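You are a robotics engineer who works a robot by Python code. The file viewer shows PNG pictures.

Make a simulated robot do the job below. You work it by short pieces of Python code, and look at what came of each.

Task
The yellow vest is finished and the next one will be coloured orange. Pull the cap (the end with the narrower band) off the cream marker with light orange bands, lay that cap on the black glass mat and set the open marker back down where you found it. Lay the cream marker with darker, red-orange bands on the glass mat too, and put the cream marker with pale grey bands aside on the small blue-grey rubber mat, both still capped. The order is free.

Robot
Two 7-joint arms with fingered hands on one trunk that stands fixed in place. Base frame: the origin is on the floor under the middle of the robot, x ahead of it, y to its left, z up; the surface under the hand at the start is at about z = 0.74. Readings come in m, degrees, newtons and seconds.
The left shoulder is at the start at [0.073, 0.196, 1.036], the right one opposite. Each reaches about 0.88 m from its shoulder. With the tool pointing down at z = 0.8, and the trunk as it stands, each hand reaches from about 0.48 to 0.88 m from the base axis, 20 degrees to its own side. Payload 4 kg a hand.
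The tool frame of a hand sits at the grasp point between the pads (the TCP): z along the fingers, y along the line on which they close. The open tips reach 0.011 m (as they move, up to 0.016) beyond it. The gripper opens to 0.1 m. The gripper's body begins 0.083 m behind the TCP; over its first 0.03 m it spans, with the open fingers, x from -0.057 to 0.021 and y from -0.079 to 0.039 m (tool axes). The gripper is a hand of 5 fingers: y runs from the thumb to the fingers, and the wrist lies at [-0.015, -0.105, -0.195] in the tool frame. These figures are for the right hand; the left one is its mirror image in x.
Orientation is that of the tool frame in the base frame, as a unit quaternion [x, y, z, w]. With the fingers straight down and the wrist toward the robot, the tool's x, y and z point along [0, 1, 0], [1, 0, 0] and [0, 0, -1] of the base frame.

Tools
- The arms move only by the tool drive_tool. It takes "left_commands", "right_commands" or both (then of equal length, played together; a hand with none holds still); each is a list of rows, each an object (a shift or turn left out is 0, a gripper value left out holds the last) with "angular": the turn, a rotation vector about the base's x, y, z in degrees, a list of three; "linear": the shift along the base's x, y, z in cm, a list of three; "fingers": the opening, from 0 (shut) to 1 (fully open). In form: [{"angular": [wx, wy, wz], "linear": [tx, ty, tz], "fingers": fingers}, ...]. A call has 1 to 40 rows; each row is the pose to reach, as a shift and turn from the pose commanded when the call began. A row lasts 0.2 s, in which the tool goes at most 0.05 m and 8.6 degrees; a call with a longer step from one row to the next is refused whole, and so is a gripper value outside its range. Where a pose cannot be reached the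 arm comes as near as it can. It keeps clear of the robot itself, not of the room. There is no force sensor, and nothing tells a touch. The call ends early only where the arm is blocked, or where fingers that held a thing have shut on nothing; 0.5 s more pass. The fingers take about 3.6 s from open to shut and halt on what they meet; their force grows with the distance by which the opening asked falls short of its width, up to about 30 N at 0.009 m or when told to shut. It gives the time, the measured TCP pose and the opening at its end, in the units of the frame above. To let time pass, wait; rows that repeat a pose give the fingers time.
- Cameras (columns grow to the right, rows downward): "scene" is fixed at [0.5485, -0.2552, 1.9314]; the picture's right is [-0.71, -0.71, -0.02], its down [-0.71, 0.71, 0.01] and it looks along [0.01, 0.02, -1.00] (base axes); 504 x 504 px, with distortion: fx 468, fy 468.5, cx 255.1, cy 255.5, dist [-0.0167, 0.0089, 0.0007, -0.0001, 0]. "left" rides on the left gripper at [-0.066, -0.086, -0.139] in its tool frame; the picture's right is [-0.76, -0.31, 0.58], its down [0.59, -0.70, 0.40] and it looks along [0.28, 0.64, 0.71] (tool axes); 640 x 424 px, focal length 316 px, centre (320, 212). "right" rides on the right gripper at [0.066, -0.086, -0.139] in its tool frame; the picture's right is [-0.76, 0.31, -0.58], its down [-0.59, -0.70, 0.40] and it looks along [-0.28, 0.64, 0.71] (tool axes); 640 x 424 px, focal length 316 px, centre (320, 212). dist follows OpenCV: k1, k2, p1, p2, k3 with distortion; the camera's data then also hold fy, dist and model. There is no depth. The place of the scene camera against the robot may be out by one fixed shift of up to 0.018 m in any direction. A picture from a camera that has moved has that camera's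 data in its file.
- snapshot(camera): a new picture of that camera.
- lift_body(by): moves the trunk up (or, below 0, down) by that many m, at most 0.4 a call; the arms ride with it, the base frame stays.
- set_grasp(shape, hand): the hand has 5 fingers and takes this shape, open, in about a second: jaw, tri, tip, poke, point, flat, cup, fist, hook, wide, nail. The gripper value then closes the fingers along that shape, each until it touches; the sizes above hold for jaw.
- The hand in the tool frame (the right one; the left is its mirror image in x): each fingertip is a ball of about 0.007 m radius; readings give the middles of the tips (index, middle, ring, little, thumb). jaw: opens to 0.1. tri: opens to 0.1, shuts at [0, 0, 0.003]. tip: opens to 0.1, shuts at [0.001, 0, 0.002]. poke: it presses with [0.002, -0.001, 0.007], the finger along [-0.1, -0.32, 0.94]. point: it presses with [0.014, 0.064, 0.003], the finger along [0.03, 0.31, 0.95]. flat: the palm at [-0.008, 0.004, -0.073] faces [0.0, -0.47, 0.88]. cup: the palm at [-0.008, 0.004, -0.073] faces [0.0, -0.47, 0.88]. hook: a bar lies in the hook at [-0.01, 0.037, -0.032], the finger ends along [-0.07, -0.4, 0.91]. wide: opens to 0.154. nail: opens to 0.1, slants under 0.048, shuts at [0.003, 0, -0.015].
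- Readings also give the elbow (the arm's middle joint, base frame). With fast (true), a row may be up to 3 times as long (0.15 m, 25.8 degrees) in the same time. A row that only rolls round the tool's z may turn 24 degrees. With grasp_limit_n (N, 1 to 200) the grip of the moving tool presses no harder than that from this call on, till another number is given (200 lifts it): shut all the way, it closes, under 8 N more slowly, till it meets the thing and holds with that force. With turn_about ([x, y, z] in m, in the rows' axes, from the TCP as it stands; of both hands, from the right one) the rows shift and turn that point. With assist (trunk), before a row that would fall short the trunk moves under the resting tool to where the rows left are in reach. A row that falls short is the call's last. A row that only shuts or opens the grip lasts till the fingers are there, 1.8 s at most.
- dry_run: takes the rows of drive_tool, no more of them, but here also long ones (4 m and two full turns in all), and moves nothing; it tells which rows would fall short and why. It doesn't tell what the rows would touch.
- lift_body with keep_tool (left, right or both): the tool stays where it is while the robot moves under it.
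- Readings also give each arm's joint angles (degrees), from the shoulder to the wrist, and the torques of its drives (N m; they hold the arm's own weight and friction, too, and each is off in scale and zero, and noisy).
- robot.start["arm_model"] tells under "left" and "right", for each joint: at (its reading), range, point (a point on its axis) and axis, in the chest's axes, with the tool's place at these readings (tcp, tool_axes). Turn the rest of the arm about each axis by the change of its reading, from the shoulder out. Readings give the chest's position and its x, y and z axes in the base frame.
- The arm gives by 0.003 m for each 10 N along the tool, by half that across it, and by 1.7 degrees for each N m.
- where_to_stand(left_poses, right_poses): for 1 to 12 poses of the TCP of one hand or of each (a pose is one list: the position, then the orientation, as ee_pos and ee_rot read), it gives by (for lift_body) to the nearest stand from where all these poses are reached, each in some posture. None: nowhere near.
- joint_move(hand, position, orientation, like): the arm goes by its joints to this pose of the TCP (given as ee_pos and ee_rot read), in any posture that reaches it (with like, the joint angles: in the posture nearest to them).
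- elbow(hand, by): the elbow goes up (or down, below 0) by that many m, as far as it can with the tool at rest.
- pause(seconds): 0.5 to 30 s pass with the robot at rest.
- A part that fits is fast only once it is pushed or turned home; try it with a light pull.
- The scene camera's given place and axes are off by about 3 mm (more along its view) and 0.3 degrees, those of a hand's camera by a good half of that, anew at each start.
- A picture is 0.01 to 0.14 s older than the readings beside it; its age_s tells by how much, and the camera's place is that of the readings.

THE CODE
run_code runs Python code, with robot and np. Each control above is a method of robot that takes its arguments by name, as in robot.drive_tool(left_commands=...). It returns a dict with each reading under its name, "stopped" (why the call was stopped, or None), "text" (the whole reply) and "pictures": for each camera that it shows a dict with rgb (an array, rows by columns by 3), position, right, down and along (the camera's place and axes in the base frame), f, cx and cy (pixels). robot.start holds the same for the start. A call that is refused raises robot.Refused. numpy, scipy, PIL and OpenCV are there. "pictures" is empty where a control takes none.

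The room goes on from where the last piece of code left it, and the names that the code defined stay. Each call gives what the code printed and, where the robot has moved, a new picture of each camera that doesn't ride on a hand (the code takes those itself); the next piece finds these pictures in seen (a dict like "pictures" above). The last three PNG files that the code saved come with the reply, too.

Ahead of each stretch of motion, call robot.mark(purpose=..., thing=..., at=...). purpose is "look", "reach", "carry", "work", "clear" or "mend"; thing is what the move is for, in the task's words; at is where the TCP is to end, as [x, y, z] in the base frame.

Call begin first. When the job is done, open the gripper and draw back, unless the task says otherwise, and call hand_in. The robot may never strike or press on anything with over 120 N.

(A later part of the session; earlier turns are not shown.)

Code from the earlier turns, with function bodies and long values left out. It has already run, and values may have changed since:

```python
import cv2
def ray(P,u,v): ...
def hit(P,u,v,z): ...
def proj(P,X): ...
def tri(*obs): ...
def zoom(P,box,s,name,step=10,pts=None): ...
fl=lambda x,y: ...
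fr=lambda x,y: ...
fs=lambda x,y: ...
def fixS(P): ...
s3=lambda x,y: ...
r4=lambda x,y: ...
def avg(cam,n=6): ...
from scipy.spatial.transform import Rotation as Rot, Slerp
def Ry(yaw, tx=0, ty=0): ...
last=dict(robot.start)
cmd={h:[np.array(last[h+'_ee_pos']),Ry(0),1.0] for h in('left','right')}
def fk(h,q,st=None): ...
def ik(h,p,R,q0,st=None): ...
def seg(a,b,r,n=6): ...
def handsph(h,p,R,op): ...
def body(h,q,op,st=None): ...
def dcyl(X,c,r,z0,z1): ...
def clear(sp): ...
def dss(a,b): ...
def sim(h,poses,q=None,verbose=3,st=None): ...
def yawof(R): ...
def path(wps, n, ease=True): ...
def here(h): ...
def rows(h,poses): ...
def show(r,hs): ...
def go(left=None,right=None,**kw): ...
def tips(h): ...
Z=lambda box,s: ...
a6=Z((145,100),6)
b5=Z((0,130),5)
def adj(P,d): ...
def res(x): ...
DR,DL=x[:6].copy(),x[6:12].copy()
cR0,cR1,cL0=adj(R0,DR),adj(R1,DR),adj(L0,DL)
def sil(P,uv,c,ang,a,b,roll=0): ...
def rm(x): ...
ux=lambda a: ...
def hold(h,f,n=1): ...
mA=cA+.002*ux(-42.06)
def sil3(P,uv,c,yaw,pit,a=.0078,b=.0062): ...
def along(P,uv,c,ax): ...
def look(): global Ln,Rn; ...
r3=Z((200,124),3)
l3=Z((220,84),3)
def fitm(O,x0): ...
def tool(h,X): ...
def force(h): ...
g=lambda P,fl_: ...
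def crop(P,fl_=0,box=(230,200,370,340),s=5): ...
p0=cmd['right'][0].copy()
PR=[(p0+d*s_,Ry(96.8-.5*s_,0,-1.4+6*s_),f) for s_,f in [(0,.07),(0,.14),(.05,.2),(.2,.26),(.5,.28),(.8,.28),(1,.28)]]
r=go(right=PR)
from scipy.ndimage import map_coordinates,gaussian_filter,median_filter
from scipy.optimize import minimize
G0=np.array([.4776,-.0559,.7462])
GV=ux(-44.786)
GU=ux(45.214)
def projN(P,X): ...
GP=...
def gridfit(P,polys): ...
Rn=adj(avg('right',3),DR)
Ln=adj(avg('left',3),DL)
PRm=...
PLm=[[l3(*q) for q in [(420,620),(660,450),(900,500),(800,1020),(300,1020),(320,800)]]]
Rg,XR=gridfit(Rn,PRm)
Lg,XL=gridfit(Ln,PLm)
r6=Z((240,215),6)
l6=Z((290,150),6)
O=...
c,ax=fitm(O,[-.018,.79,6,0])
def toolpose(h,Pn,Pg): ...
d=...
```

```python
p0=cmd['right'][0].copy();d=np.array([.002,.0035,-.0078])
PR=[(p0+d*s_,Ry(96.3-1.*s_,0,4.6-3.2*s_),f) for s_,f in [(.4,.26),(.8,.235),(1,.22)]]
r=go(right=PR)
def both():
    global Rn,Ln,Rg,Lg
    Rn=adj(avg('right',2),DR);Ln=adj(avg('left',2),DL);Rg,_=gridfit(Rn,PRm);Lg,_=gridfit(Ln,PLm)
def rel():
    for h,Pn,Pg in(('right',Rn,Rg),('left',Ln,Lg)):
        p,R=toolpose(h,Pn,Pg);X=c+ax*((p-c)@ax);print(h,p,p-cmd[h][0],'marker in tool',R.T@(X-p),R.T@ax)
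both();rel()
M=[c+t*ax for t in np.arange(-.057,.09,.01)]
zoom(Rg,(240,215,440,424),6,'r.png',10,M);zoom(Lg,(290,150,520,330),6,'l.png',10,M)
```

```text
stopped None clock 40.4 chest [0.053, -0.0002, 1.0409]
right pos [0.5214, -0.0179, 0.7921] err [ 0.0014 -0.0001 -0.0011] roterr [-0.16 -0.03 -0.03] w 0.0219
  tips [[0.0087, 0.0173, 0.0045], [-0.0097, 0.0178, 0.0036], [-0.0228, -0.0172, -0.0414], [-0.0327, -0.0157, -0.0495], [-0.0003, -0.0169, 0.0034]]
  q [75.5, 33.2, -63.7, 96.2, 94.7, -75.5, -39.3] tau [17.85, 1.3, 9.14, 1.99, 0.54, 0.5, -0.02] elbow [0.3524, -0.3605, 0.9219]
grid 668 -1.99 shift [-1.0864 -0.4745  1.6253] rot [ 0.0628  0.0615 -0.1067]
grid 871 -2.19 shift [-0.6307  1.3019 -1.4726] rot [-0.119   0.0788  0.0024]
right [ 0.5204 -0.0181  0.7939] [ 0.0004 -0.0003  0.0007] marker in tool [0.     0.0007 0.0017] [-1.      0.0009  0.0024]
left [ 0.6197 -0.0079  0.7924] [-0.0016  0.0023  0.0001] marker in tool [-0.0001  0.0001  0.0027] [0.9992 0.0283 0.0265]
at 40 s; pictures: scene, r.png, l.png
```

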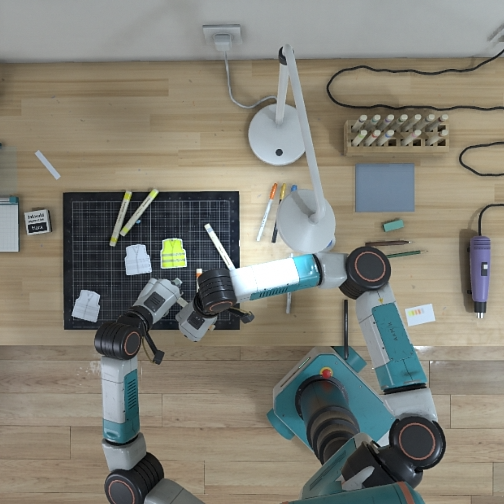

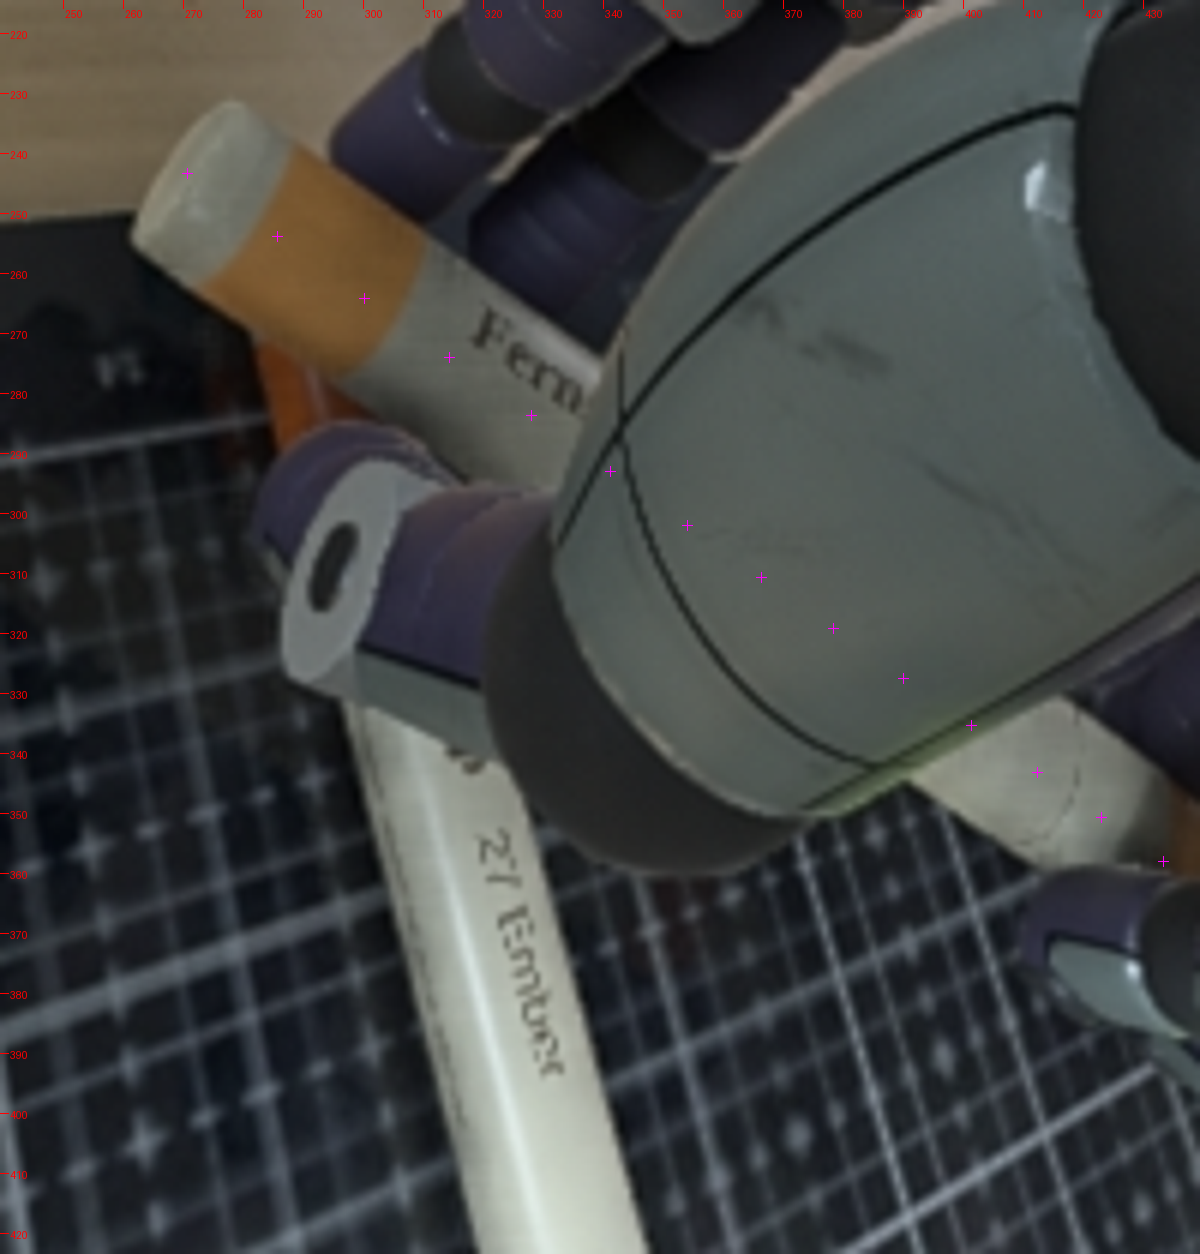

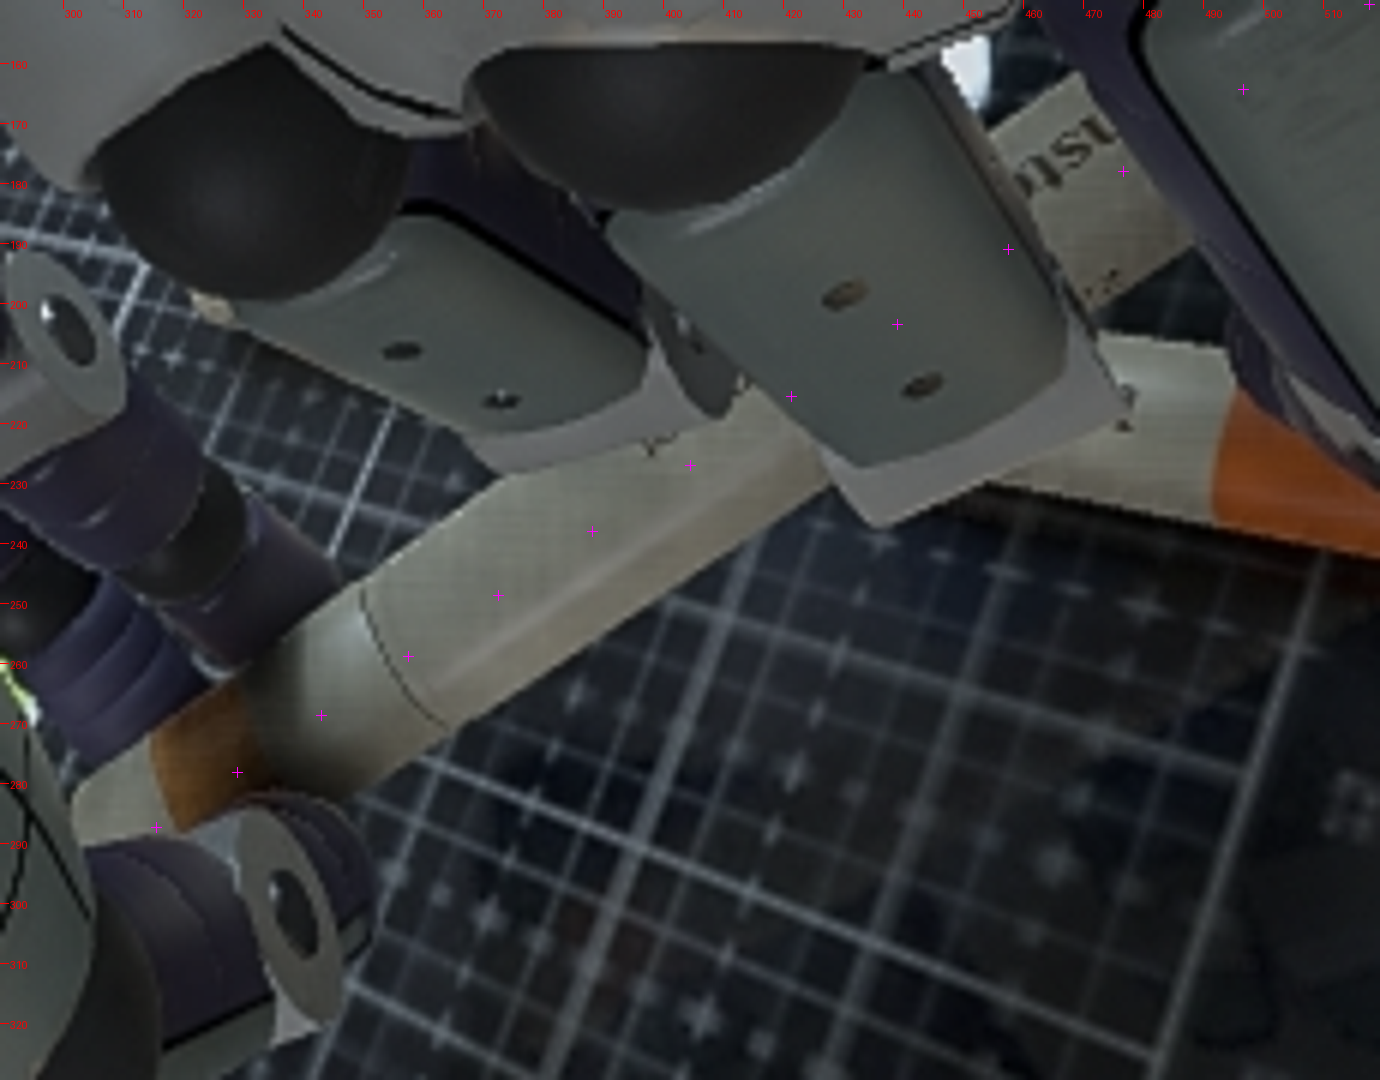

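```python
r=go(right=hold('right',0,6),grasp_limit_n=22)
Ra=avg('right',1)
tau0={h:np.array(last[h+'_joint torques']) for h in('left','right')}
pull0=cmd['left'][0].copy();axp=ax.copy()
robot.mark(purpose='work',thing='cap of the marker with light orange bands',at=[float(v) for v in pull0+.04*axp])
if last['right_gripper_width']>.0055:
    r=go(left=[(pull0+d*axp,cmd['left'][1],0) for d in (.002,.005,.008,.011)]);show(r,['right']);print(force('left'),force('right'))
look();zoom(Ra,(200,124,560,424),3,'a.png',10)
```

```text
stopped None clock 42.6 chest [0.0531, -0.0002, 1.0409]
right pos [0.5215, -0.0181, 0.7921] err [ 0.0015 -0.0003 -0.0011] roterr [-0.17  0.2   0.09] w 0.0101
  tips [[0.0079, 0.0108, 0.003], [-0.0072, 0.0104, 0.0026], [-0.0239, -0.0197, -0.0516], [-0.0319, -0.019, -0.0613], [-0.0003, -0.0115, 0.0018]]
  q [75.5, 33.2, -63.7, 96.1, 94.7, -75.5, -39.3] tau [18.21, 0.26, 9.26, 2.12, 0.72, 0.57, -0.01] elbow [0.3524, -0.3605, 0.9219]
stopped None clock 43.9 chest [0.053, -0.0001, 1.0409]
left pos [0.6306, -0.008, 0.7933] err [-0.0017  0.0012  0.0013] roterr [-0.11 -0.01 -0.  ] w 0.0079
  tips [[-0.0085, 0.0108, 0.0029], [0.0089, 0.0107, 0.004], [0.0227, -0.019, -0.0546], [0.0322, -0.0176, -0.063], [0.0004, -0.0126, 0.0034]]
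  q [82.0, 21.9, -66.5, 71.8, 92.1, -70.7, -40.5] tau [21.29, -0.01, 7.39, 3.07, 0.42, 0.7, 0.08] elbow [0.391, 0.296, 0.9488]
stopped None clock 43.9 chest [0.053, -0.0001, 1.0409]
right pos [0.5206, -0.018, 0.7924] err [ 0.0006 -0.0002 -0.0008] roterr [-0.06  0.2   0.09] w 0.002
  tips [[0.0079, 0.0074, 0.0024], [-0.0089, 0.001, 0.0007], [-0.0226, -0.0202, -0.0546], [-0.0313, -0.0172, -0.0627], [0.0009, -0.001, -0.0008]]
  q [75.5, 33.3, -63.7, 96.3, 94.7, -75.5, -39.2] tau [18.37, 1.17, 9.31, 2.34, 0.65, 0.55, 0.02] elbow [0.353, -0.3637, 0.9228]
[-0.2  0.2 -0.5] [-0.  -0.6  0.6]
at 44 s; pictures: scene, r.png, l.png, a.png
```

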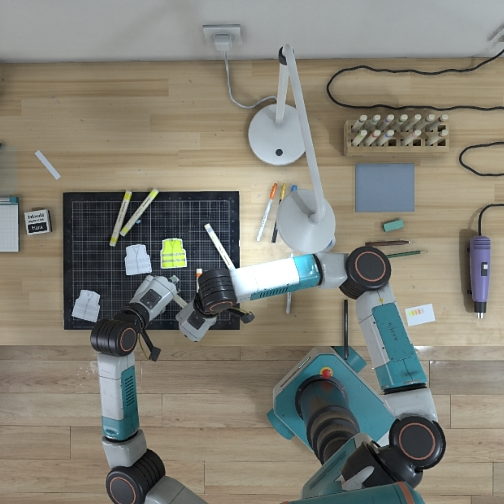

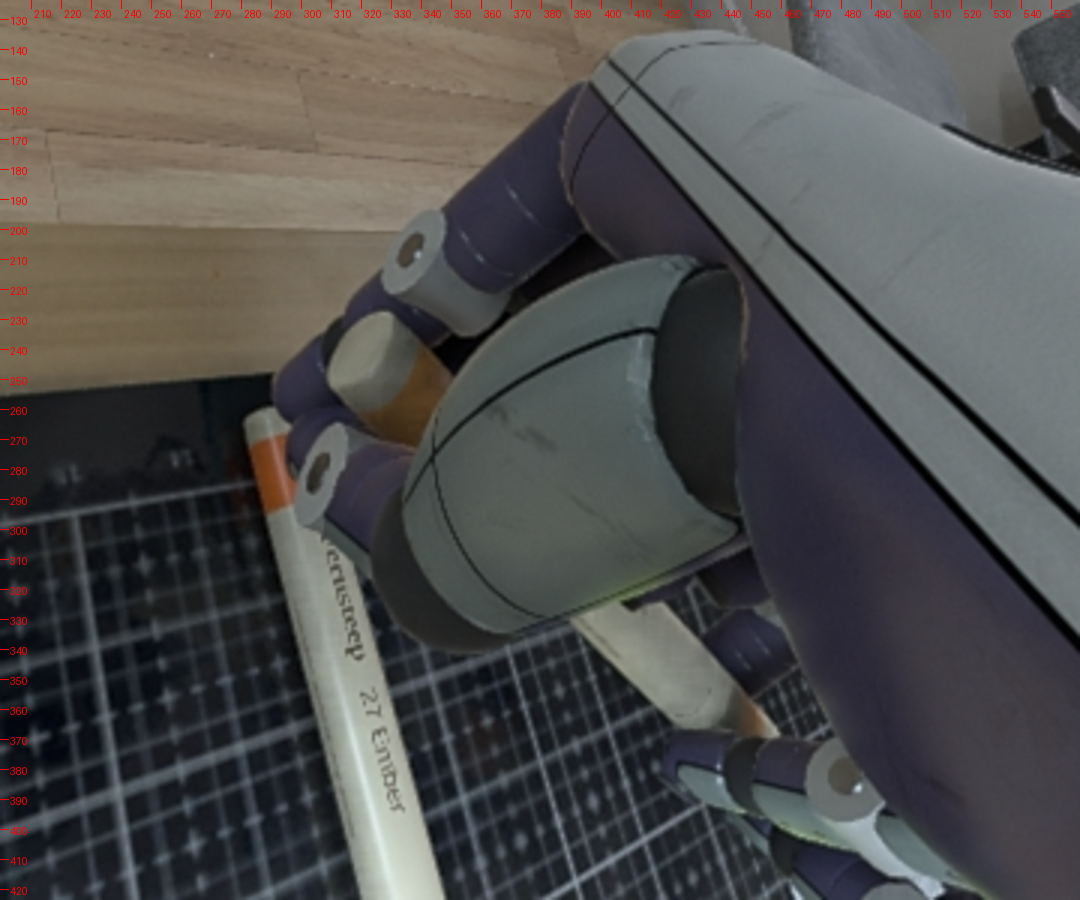

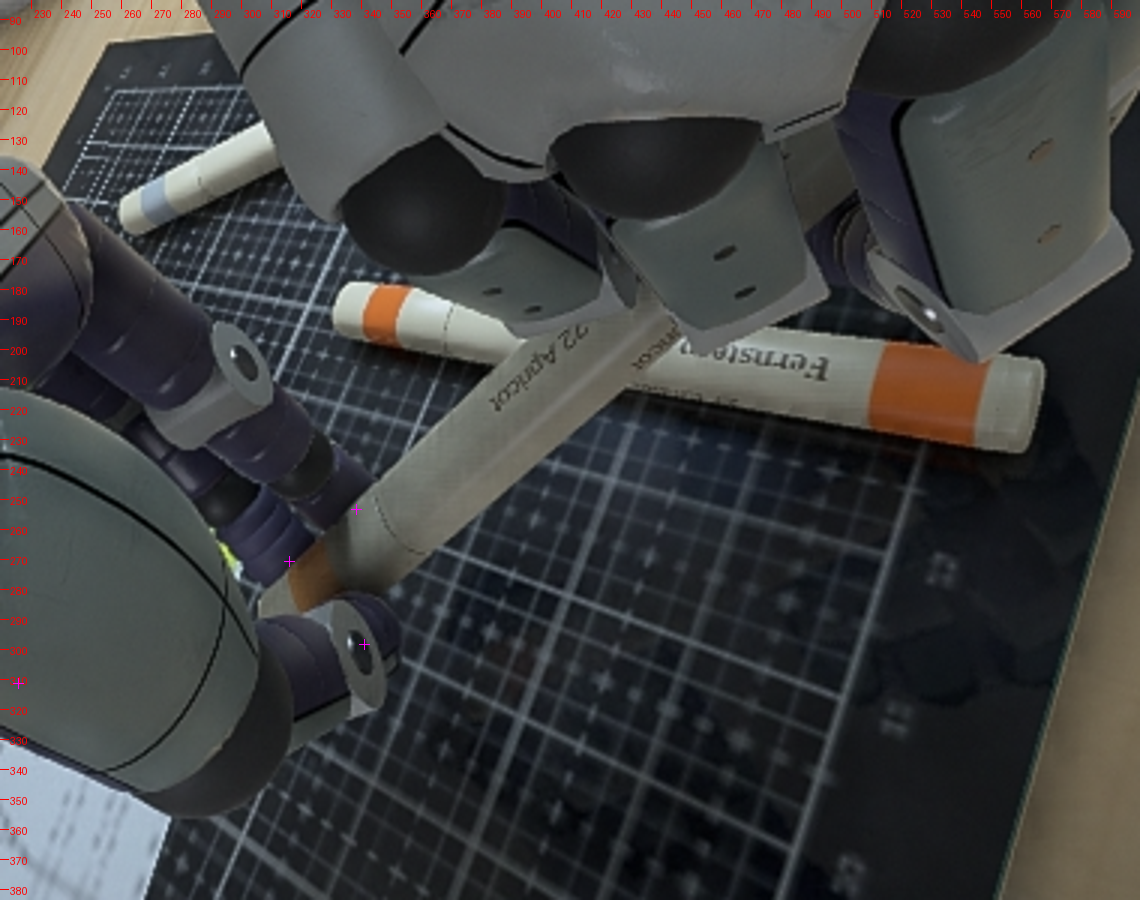

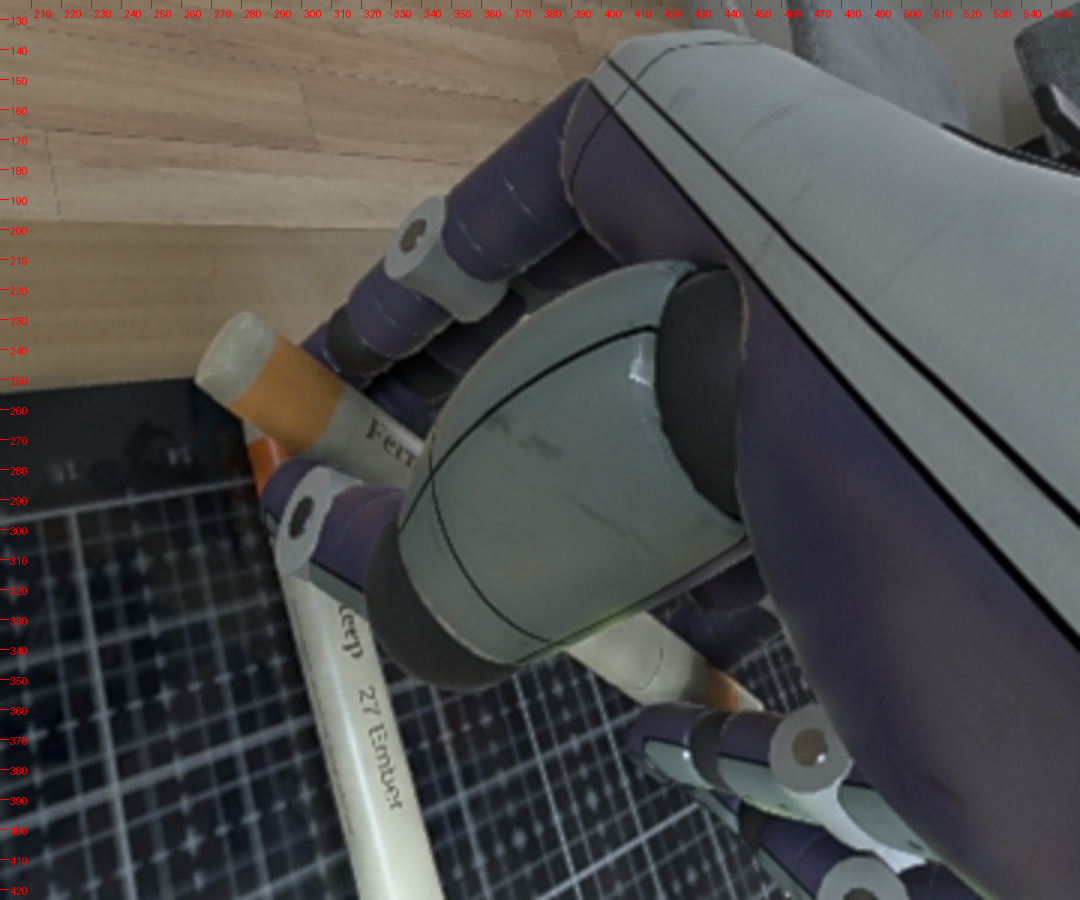

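```python
aA=ux(-42.06)
Lt=mA+.0523*aA-.005*ux(47.94)+np.array([.001,-.0015,0]);Rt=Lt-np.array([.001,-.0015,0])-.105*aA
print(Lt,Rt)
hl=here('left');pr=cmd['right'][0].copy()
N=22;PL=[];PR=[]
sm=lambda t:(lambda u:3*u*u-2*u**3)(float(np.clip(t,0,1)))
for i in range(1,N+1):
    s_=sm((i-4)/13);dz=sm((i-13)/9)
    pl=np.array(hl[1:4])*(1-s_)+Lt*s_;pl[2]=hl[3]+(.7535-hl[3])*dz;yw=-83-47.5*s_
    PL.append((pl,Ry(yw),0))
    p=pl-.105*ux(yw+88.44)+(1-s_)*(pr-(np.array(hl[1:4])-.105*ux(5.44)))-s_*np.array([.001,-.0015,0])
    p[2]=pl[2]+(pr[2]-hl[3])+.02*sm((i-4)/5)
    f=min(.26,.065*i) if i<=9 else max(.015,.26-.03*(i-9))
    PR.append((p,Ry(95.3-47.3*s_,0,1.4*(1-s_)),f))
sim('right',PR,verbose=5);sim('left',PL,verbose=5)
qr=np.array(last['right_joint angles']);ql=np.array(last['left_joint angles']);o=[]
for a,b in zip(PR,PL):
    qr,_=ik('right',a[0],a[1],qr);ql,_=ik('left',b[0],b[1],ql);o.append(dss(body('right',qr,a[2]),body('left',ql,.1)))
print(np.round(o,3))
print(robot.dry_run(right_commands=rows('right',PR+PR[-1:]),left_commands=rows('left',PL+[(PL[-1][0]+.045*aA,PL[-1][1],0)]))['text'])
print('pen butt',(hit(cR0,*b5(912,432),.745)-Lt)@aA,(hit(cR0,*b5(912,432),.745)-Lt)@ux(47.94))
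```

```text
[ 0.5388 -0.1933  0.7459] [ 0.4598 -0.1214  0.7459]
0 [ 0.52  -0.018  0.793] [ 75.  33. -64.  96.  95. -75. -39.] e0.00 elb [ 0.35 -0.36  0.92] lamp 0.113 bot 0.048
5 [ 0.514 -0.024  0.8  ] [ 75.  35. -63. 100.  94. -74. -35.] e0.00 elb [ 0.35 -0.37  0.93] lamp 0.107 bot 0.054
10 [ 0.478 -0.073  0.813] [ 72.  50. -61. 120.  81. -68.  -5.] e0.00 elb [ 0.29 -0.44  0.94] lamp 0.088 bot 0.092
15 [ 0.46  -0.119  0.803] [ 67.  60. -59. 130.  68. -66.  18.] e0.00 elb [ 0.24 -0.48  0.94] lamp 0.098 bot 0.113
20 [ 0.46  -0.121  0.776] [ 64.  60. -61. 130.  63. -63.  18.] e0.00 elb [ 0.24 -0.48  0.93] lamp 0.118 bot 0.100
21 [ 0.46  -0.121  0.775] [ 63.  60. -61. 130.  63. -63.  18.] e0.00 elb [ 0.24 -0.48  0.93] lamp 0.119 bot 0.099
{'lamp': 0.087, 'bottle': 0.048, 'lampbase': 0.284, 'rod': 0.179, 'rack': 0.221}
0 [ 0.632 -0.009  0.792] [ 82.  21. -67.  71.  92. -71. -41.] e0.00 elb [0.39 0.3  0.95] lamp 0.328 bot 0.319
5 [ 0.626 -0.021  0.792] [ 82.  20. -67.  70.  93. -72. -43.] e0.00 elb [0.39 0.29 0.95] lamp 0.318 bot 0.305
10 [ 0.58  -0.112  0.792] [ 84.   6. -68.  61.  98. -80. -60.] e0.00 elb [0.41 0.21 0.95] lamp 0.237 bot 0.201
15 [ 0.54  -0.19   0.782] [ 86. -10. -70.  44. 100. -87. -78.] e0.00 elb [0.4  0.11 0.96] lamp 0.158 bot 0.110
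20 [ 0.539 -0.193  0.755] [ 84. -11. -71.  42.  99. -86. -82.] e0.00 elb [0.39 0.1  0.95] lamp 0.172 bot 0.106
21 [ 0.539 -0.193  0.754] [ 84. -11. -71.  41.  99. -86. -82.] e0.00 elb [0.39 0.1  0.95] lamp 0.173 bot 0.106
{'lamp': 0.158, 'bottle': 0.106, 'lampbase': 0.197, 'rod': 0.254, 'rack': 0.278}
[0.026 0.026 0.026 0.026 0.025 0.023 0.02  0.019 0.019 0.019 0.019 0.019
 0.019 0.019 0.018 0.018 0.018 0.018 0.018 0.018 0.018 0.018]
left hand would fall short: row 23 (row 23: joint 2 at its end (1 is at the shoulder); short by 0.017 m and 0.0 degrees; the last pose is in reach with the trunk moved by -0.2 m; with assist the robot looks for a place from which the rows are in reach)
left fingertips at the last pose, as now bent (base frame): [[0.557, -0.225, 0.75], [0.571, -0.237, 0.749], [0.601, -0.223, 0.808], [0.606, -0.231, 0.816], [0.579, -0.213, 0.75]]
right fingertips at the last pose, as now bent (base frame): [[0.459, -0.111, 0.771], [0.468, -0.127, 0.772], [0.464, -0.152, 0.828], [0.473, -0.156, 0.836], [0.459, -0.122, 0.774]]
pen butt 0.06110278662505893 -0.021466392764843842
at 44 s; pictures: scene
```

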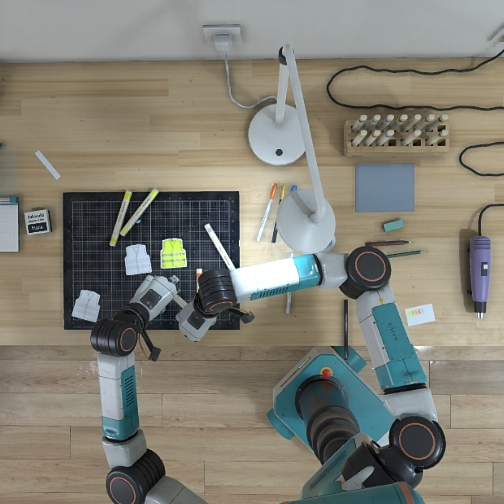

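```python
for back in (0,.008,.012,.016):
  for yw in(-130.5,-127):
    p=PL[-1][0]-back*aA;a_=ux(yw+88.44)
    T=PL[::2]+[(p+d*a_,Ry(yw),0) for d in np.arange(0,.0501,.005)]
    t=robot.dry_run(left_commands=rows('left',T))['text'].split('\n')[0];print(back,yw,t[:170])
```

```text
0 -130.5 left hand would fall short: row 7, 8, 9, 10, 11, 12, 13, 14, 15, 16, 17, 18, 19, 20, 21, 22 (row 7: the arm would meet the other arm; short by 0.023 m and 5.0 degrees; th
0 -127 left hand would fall short: row 7, 8, 9, 10, 11, 12, 13, 14, 15, 16, 17, 18, 19, 20, 21, 22 (row 7: the arm would meet the other arm; short by 0.023 m and 5.0 degrees; th
0.008 -130.5 left hand would fall short: row 7, 8, 9, 10, 11, 12, 13, 14, 15, 16, 17, 18, 19, 20, 21, 22 (row 7: the arm would meet the other arm; short by 0.023 m and 5.0 degrees; th
0.008 -127 left hand would fall short: row 7, 8, 9, 10, 11, 12, 13, 14, 15, 16, 17, 18, 19, 20, 21, 22 (row 7: the arm would meet the other arm; short by 0.023 m and 5.0 degrees; th
0.012 -130.5 left hand would fall short: row 7, 8, 9, 10, 11, 12, 13, 14, 15, 16, 17, 18, 19, 20, 21, 22 (row 7: the arm would meet the other arm; short by 0.023 m and 5.0 degrees; th
0.012 -127 left hand would fall short: row 7, 8, 9, 10, 11, 12, 13, 14, 15, 16, 17, 18, 19, 20, 21, 22 (row 7: the arm would meet the other arm; short by 0.023 m and 5.0 degrees; th
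0.016 -130.5 left hand would fall short: row 7, 8, 9, 10, 11, 12, 13, 14, 15, 16, 17, 18, 19, 20, 21, 22 (row 7: the arm would meet the other arm; short by 0.023 m and 5.0 degrees; th
0.016 -127 left hand would fall short: row 7, 8, 9, 10, 11, 12, 13, 14, 15, 16, 17, 18, 19, 20, 21, 22 (row 7: the arm would meet the other arm; short by 0.023 m and 5.0 degrees; th
at 44 s; pictures: scene
```

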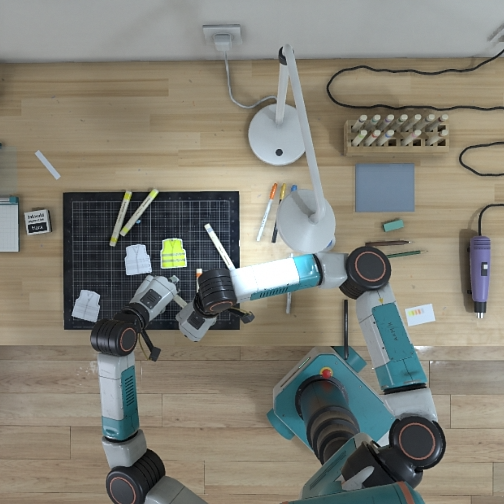

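```python
for back in (0,.008,.012,.016):
  for yw in(-130.5,-127):
    p=PL[-1][0]-back*aA;a_=ux(yw+88.44)
    T=PL[:14]+[(p+d*a_,Ry(yw),0) for d in np.arange(0,.0501,.005)]
    TR=PR[:14]+[(p-.105*a_+[0,0,.008],Ry(yw+178.44),0.015)]*11
    t=robot.dry_run(left_commands=rows('left',T),right_commands=rows('right',TR))['text'].split('\n')[0];print(back,yw,t[:170])
```

```text
0 -130.5 left hand would fall short: row 22, 23, 24, 25 (row 22: joint 2 at its end (1 is at the shoulder); short by 0.007 m and 0.0 degrees; the last pose is in reach with the tr
0 -127 left hand would fall short: row 23, 24, 25 (row 23: joint 2 at its end (1 is at the shoulder); short by 0.006 m and 0.0 degrees; the last pose is in reach with the trunk 
0.008 -130.5 left hand would fall short: row 23, 24, 25 (row 23: joint 2 at its end (1 is at the shoulder); short by 0.004 m and 0.0 degrees; the last pose is in reach with the trunk 
0.008 -127 left hand would fall short: row 24, 25 (row 24: joint 2 at its end (1 is at the shoulder); short by 0.003 m and 0.0 degrees; the last pose is in reach with the trunk move
0.012 -130.5 left hand would fall short: row 24, 25 (row 24: joint 2 at its end (1 is at the shoulder); short by 0.005 m and 0.0 degrees; the last pose is in reach with the trunk move
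0.012 -127 left hand would fall short: row 25 (row 25: joint 2 at its end (1 is at the shoulder); short by 0.004 m and 0.0 degrees; the last pose is in reach with the trunk moved by
0.016 -130.5 left hand would fall short: row 25 (row 25: joint 2 at its end (1 is at the shoulder); short by 0.006 m and 0.0 degrees; the last pose is in reach with the trunk moved by
0.016 -127 every row is in reach
at 44 s; pictures: scene
```

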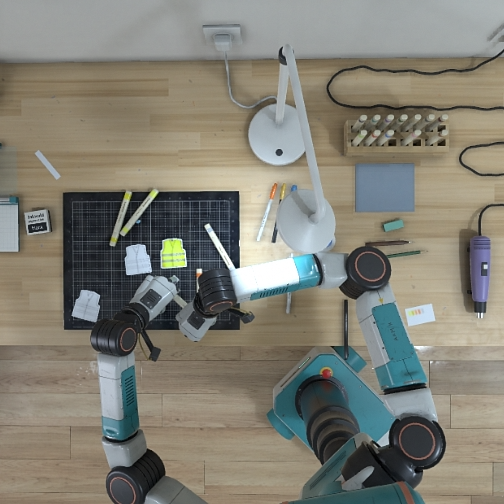

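```python
a2=ux(-38.56);offL=np.array([.001,-.0015,0])
Lt=mA+.0443*aA-.003*ux(47.94)+offL
PL=[];PR=[]
for i in range(1,N+1):
    s_=sm((i-4)/13);dz=sm((i-13)/9)
    pl=np.array(hl[1:4])*(1-s_)+Lt*s_;pl[2]=hl[3]+(.7535-hl[3])*dz;yw=-83-44*s_
    PL.append((pl,Ry(yw),0))
    p=pl-.105*ux(yw+88.44)+(1-s_)*(pr-(np.array(hl[1:4])-.105*ux(5.44)))-s_*offL
    p[2]=pl[2]+(pr[2]-hl[3])+.02*sm((i-4)/5)
    f=min(.26,.065*i) if i<=9 else max(.015,.26-.03*(i-9))
    PR.append((p,Ry(95.3-43.86*s_,0,1.4*(1-s_)),f))
robot.mark(purpose='mend',thing='cream marker with light orange bands',at=[float(v) for v in PL[-1][0]])
r=go(left=PL,right=PR)
look()
```

```text
stopped None clock 49.9 chest [0.053, -0.0004, 1.0408]
left pos [0.5324, -0.1858, 0.7531] err [-0.0018  0.0006 -0.0004] roterr [-0.11  0.04  0.17] w 0.0078
  tips [[-0.0085, 0.0108, 0.0029], [0.0089, 0.0107, 0.004], [0.0227, -0.019, -0.0546], [0.0322, -0.0176, -0.063], [0.0004, -0.0126, 0.0034]]
  q [87.0, -5.4, -81.8, 50.8, 109.7, -78.0, -75.7] tau [21.02, -1.26, 6.61, 2.31, 0.7, 0.24, 0.13] elbow [0.404, 0.1332, 0.9626]
right pos [0.4505, -0.1205, 0.7742] err [-0.0006 -0.001  -0.0005] roterr [ 0.4   0.1  -0.08] w 0.0007
  tips [[0.0074, 0.0105, 0.0032], [-0.0091, 0.0043, 0.004], [-0.0225, -0.0167, -0.0409], [-0.0329, -0.0166, -0.049], [0.0, -0.0047, 0.0029]]
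  q [64.4, 61.1, -62.3, 130.6, 65.9, -61.1, 14.7] tau [12.47, 3.97, 8.47, 1.72, -0.18, 0.64, 0.0] elbow [0.2355, -0.4819, 0.9374]
at 50 s; pictures: scene, r.png, l.png
```

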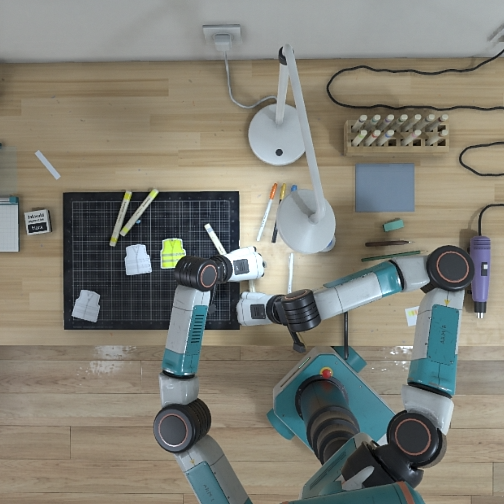

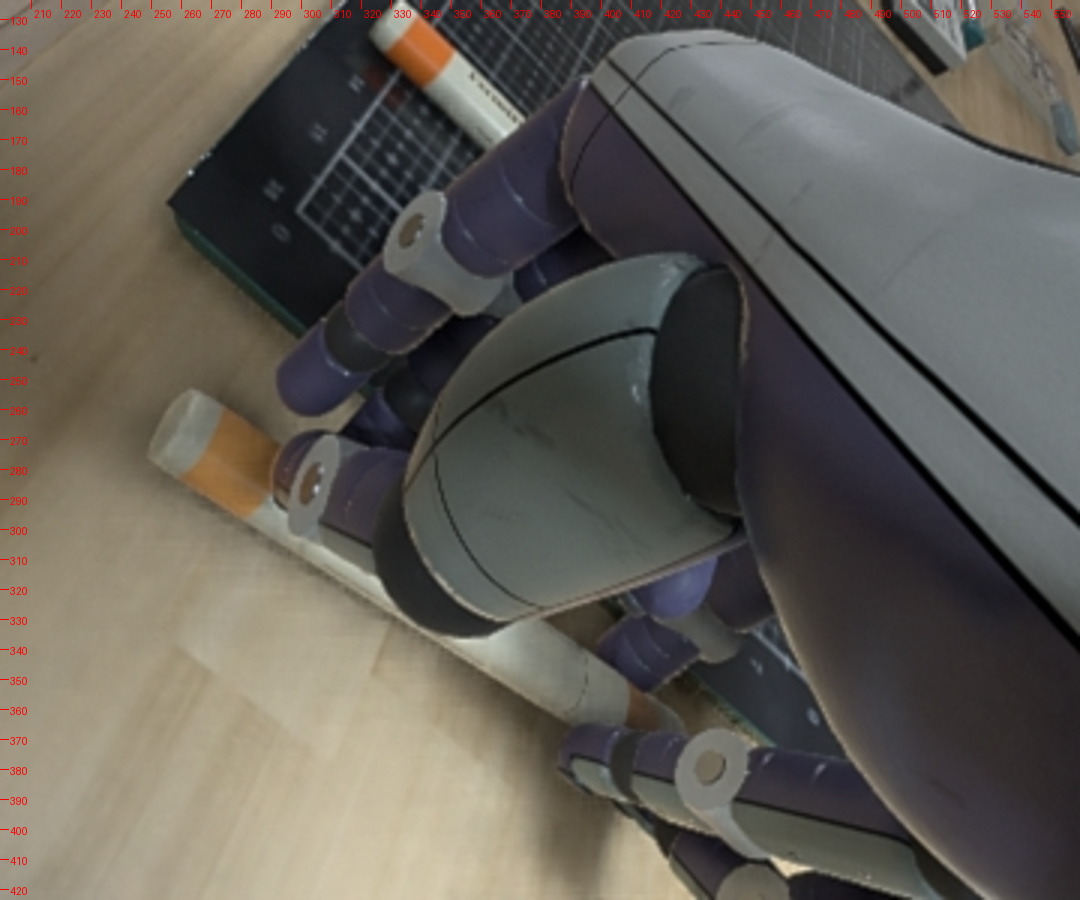

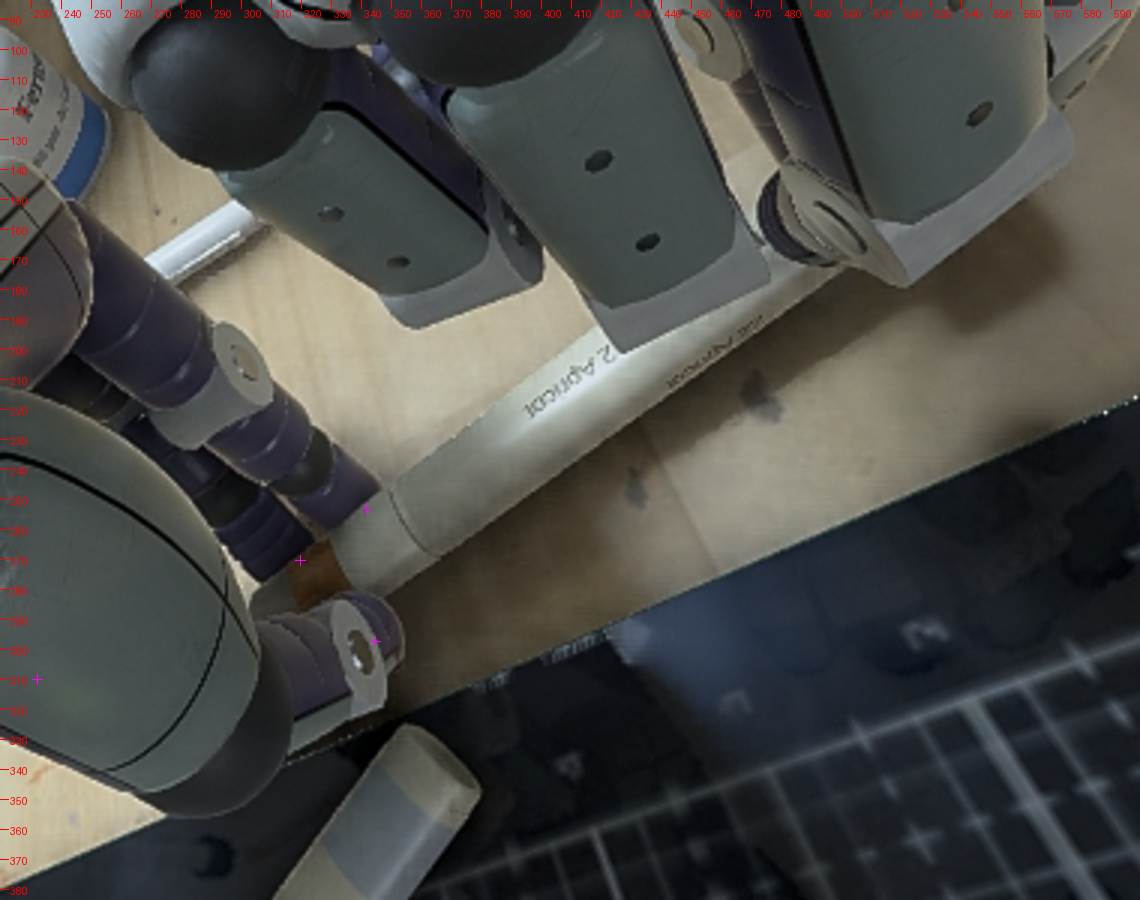

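```python
PRm=[[r3(*q) for q in [(290,210),(370,100),(410,100),(470,150),(385,230),(365,270)]]]
PLm=[[l3(*q) for q in [(430,880),(1250,590),(1250,1010),(400,1010)]]]
Lg,_=gridfit(Ln,PLm)
print('grid corner R',hit(Rn,*r3(299,213),.7462)-G0,'mat corner',hit(Rn,*r3(165,203),.7462)-hit(cR1,*a6(60,134),.7462))
Rg=Rn
O=[(Rg,r3(*q)) for q in [(226,404),(277,442),(182,474),(246,519),(390,614),(500,683),(570,724),(541,619),(600,658)]]+[(Lg,l3(*q)) for q in [(288,564),(390,484),(480,416),(595,327),(443,556),(550,480),(700,373),(845,270)]]
c,ax=fitm(O,[-.2,.751,-38,0]);rel()
print('butt',along(Rg,r3(172,424),c,ax),'seam',along(Lg,l3(416,520),c,ax))
```

```text
grid 304 -2.0 shift [-0.0821  2.0406 -2.0756] rot [-0.157   0.1957 -0.062 ]
grid corner R [0.0013 0.0007 0.    ] mat corner [0.0008 0.0013 0.    ]
[ -0.1964   0.7501 -37.0444  -2.4151] [ 0.8  0.3  0.   0.7  1.2  1.   0.4  0.8  1.  -0.1  0.5  0.5  0.9  0.8
  0.7  0.5  0.4]
right [ 0.4505 -0.1205  0.7742] [-0.0006 -0.001  -0.0005] marker in tool [ 0.0007 -0.0007  0.0188] [-0.9989  0.0277  0.0365]
left [ 0.5325 -0.1831  0.7506] [-0.0017  0.0033 -0.0029] marker in tool [ 0.      0.     -0.0005] [0.9992 0.0047 0.0405]
butt [ 0.4309 -0.1065  0.7564] seam [ 0.5183 -0.1724  0.7518]
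at 50 s; pictures: none, as the robot has not moved
```

```python
tau0={h:np.array(last[h+'_joint torques']) for h in('left','right')}
pl=cmd['left'][0].copy();pr=cmd['right'][0].copy()
robot.mark(purpose='work',thing='cream marker with light orange bands',at=[float(pr[0]),float(pr[1]),0.76])
S_=[(.3,.2),(.6,.42),(.9,.62),(1,.78),(1,.9),(1,1)]
r=go(left=[(pl-[0,0,.0017*a],cmd['left'][1],0) for a,b in S_],right=[(pr-[0,0,.0185*b],cmd['right'][1],.015) for a,b in S_])
print(force('left'),force('right'));look()
```

```text
stopped None clock 51.6 chest [0.0528, -0.0002, 1.0408]
left pos [0.5326, -0.1861, 0.7537] err [-0.0016  0.0003  0.0019] roterr [0.   0.   0.17] w 0.01
  tips [[-0.0079, 0.011, 0.0031], [0.0089, 0.0107, 0.004], [0.0227, -0.019, -0.0546], [0.0322, -0.0176, -0.063], [0.0004, -0.0126, 0.0034]]
  q [86.9, -5.4, -81.8, 50.8, 109.5, -78.0, -75.8] tau [20.23, -1.82, 6.43, 2.11, 0.92, 0.27, 0.09] elbow [0.4022, 0.1344, 0.9641]
right pos [0.4515, -0.1212, 0.7551] err [ 0.0004 -0.0017 -0.0011] roterr [ 0.11 -0.04  0.02] w 0.0012
  tips [[0.0084, 0.0123, 0.0036], [-0.0102, -0.0089, -0.0027], [-0.0228, -0.0182, -0.052], [-0.0313, -0.0166, -0.061], [0.0013, 0.0071, -0.0027]]
  q [62.3, 60.9, -63.2, 129.7, 63.4, -59.2, 14.1] tau [10.43, 3.89, 7.2, 1.15, -0.23, 0.46, -0.06] elbow [0.233, -0.4826, 0.9302]
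[-0.5 -0.6 -0.6] [ 1.   1.1 -4.5]
at 52 s; pictures: scene, r.png, l.png
```

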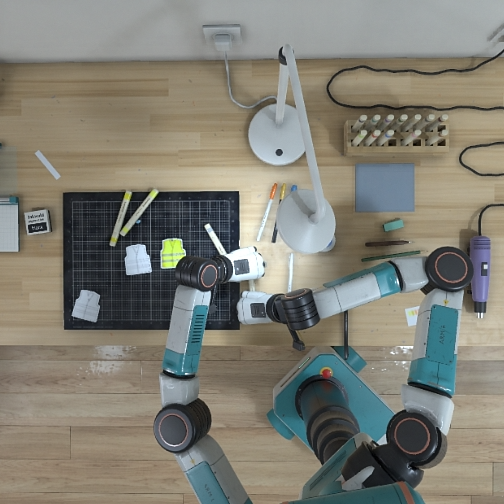

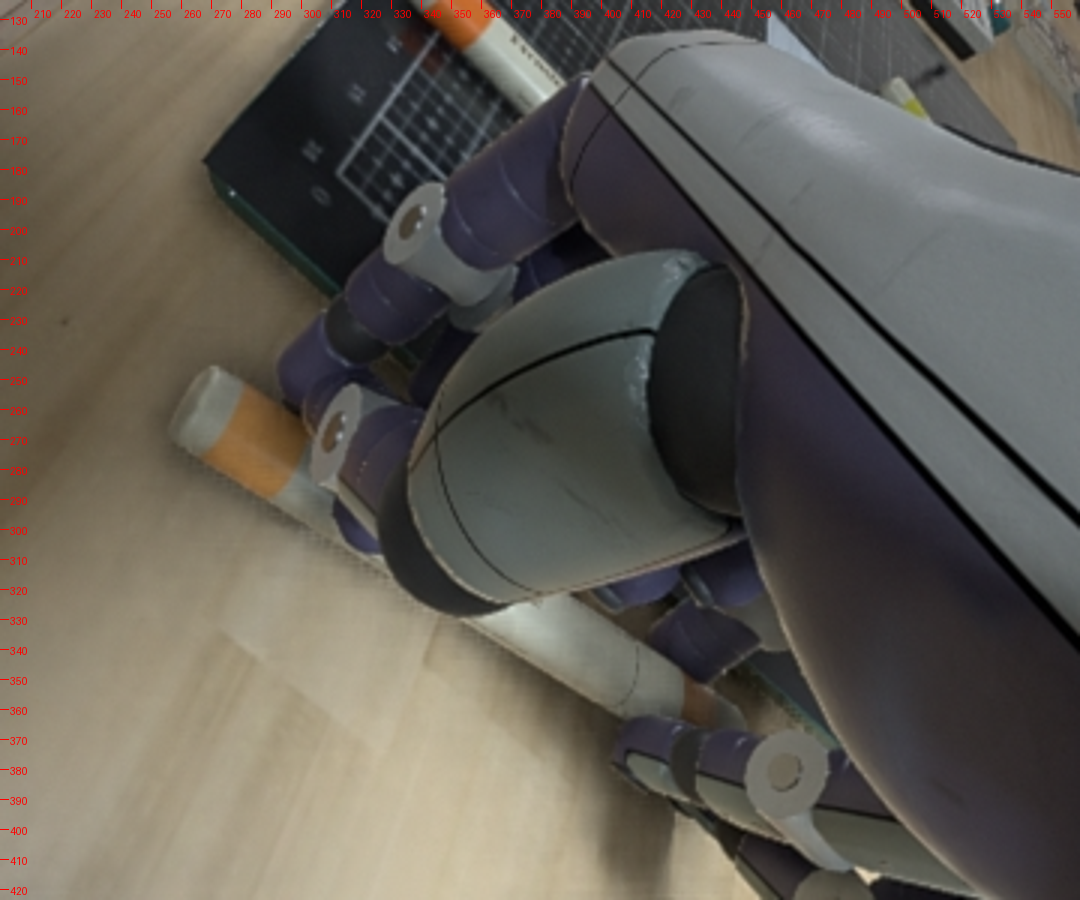

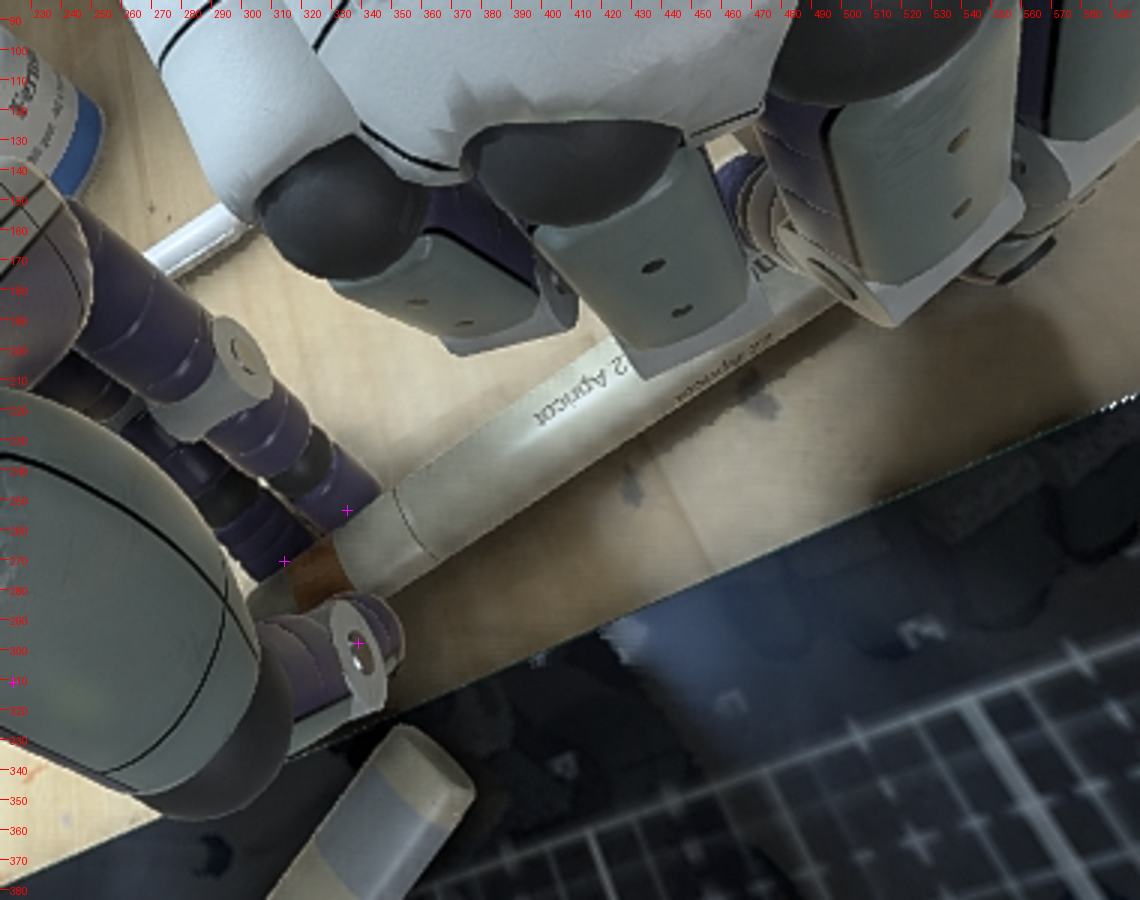

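```python
pr=cmd['right'][0].copy();Rr=cmd['right'][1]
robot.mark(purpose='mend',thing='cream marker with light orange bands',at=[float(pr[0]),float(pr[1]),0.758])
r=go(right=[(pr+[0,0,z],Rr,f) for z,f in [(.005,.05),(.010,.10),(.011,.14),(.011,.14),(.010,.09),(.009,.052),(.008,.052)]])
print(force('left'),force('right'));look()
```

```text
stopped None clock 53.5 chest [0.053, -0.0003, 1.0408]
right pos [0.4522, -0.1205, 0.7631] err [ 0.0011 -0.001  -0.0011] roterr [0.15 0.07 0.02] w 0.0048
  tips [[0.0083, 0.0076, 0.002], [-0.0091, 0.0058, 0.0023], [-0.0228, -0.0184, -0.0459], [-0.0309, -0.0168, -0.0552], [0.0016, -0.0032, 0.0]]
  q [63.0, 60.9, -62.7, 129.9, 64.5, -60.0, 14.3] tau [11.6, 4.22, 8.17, 1.92, -0.1, 0.6, 0.0] elbow [0.2325, -0.483, 0.9331]
[-0.6 -0.5 -0.8] [-0.5  0.1 -0.5]
at 54 s; pictures: scene, r.png, l.png
```

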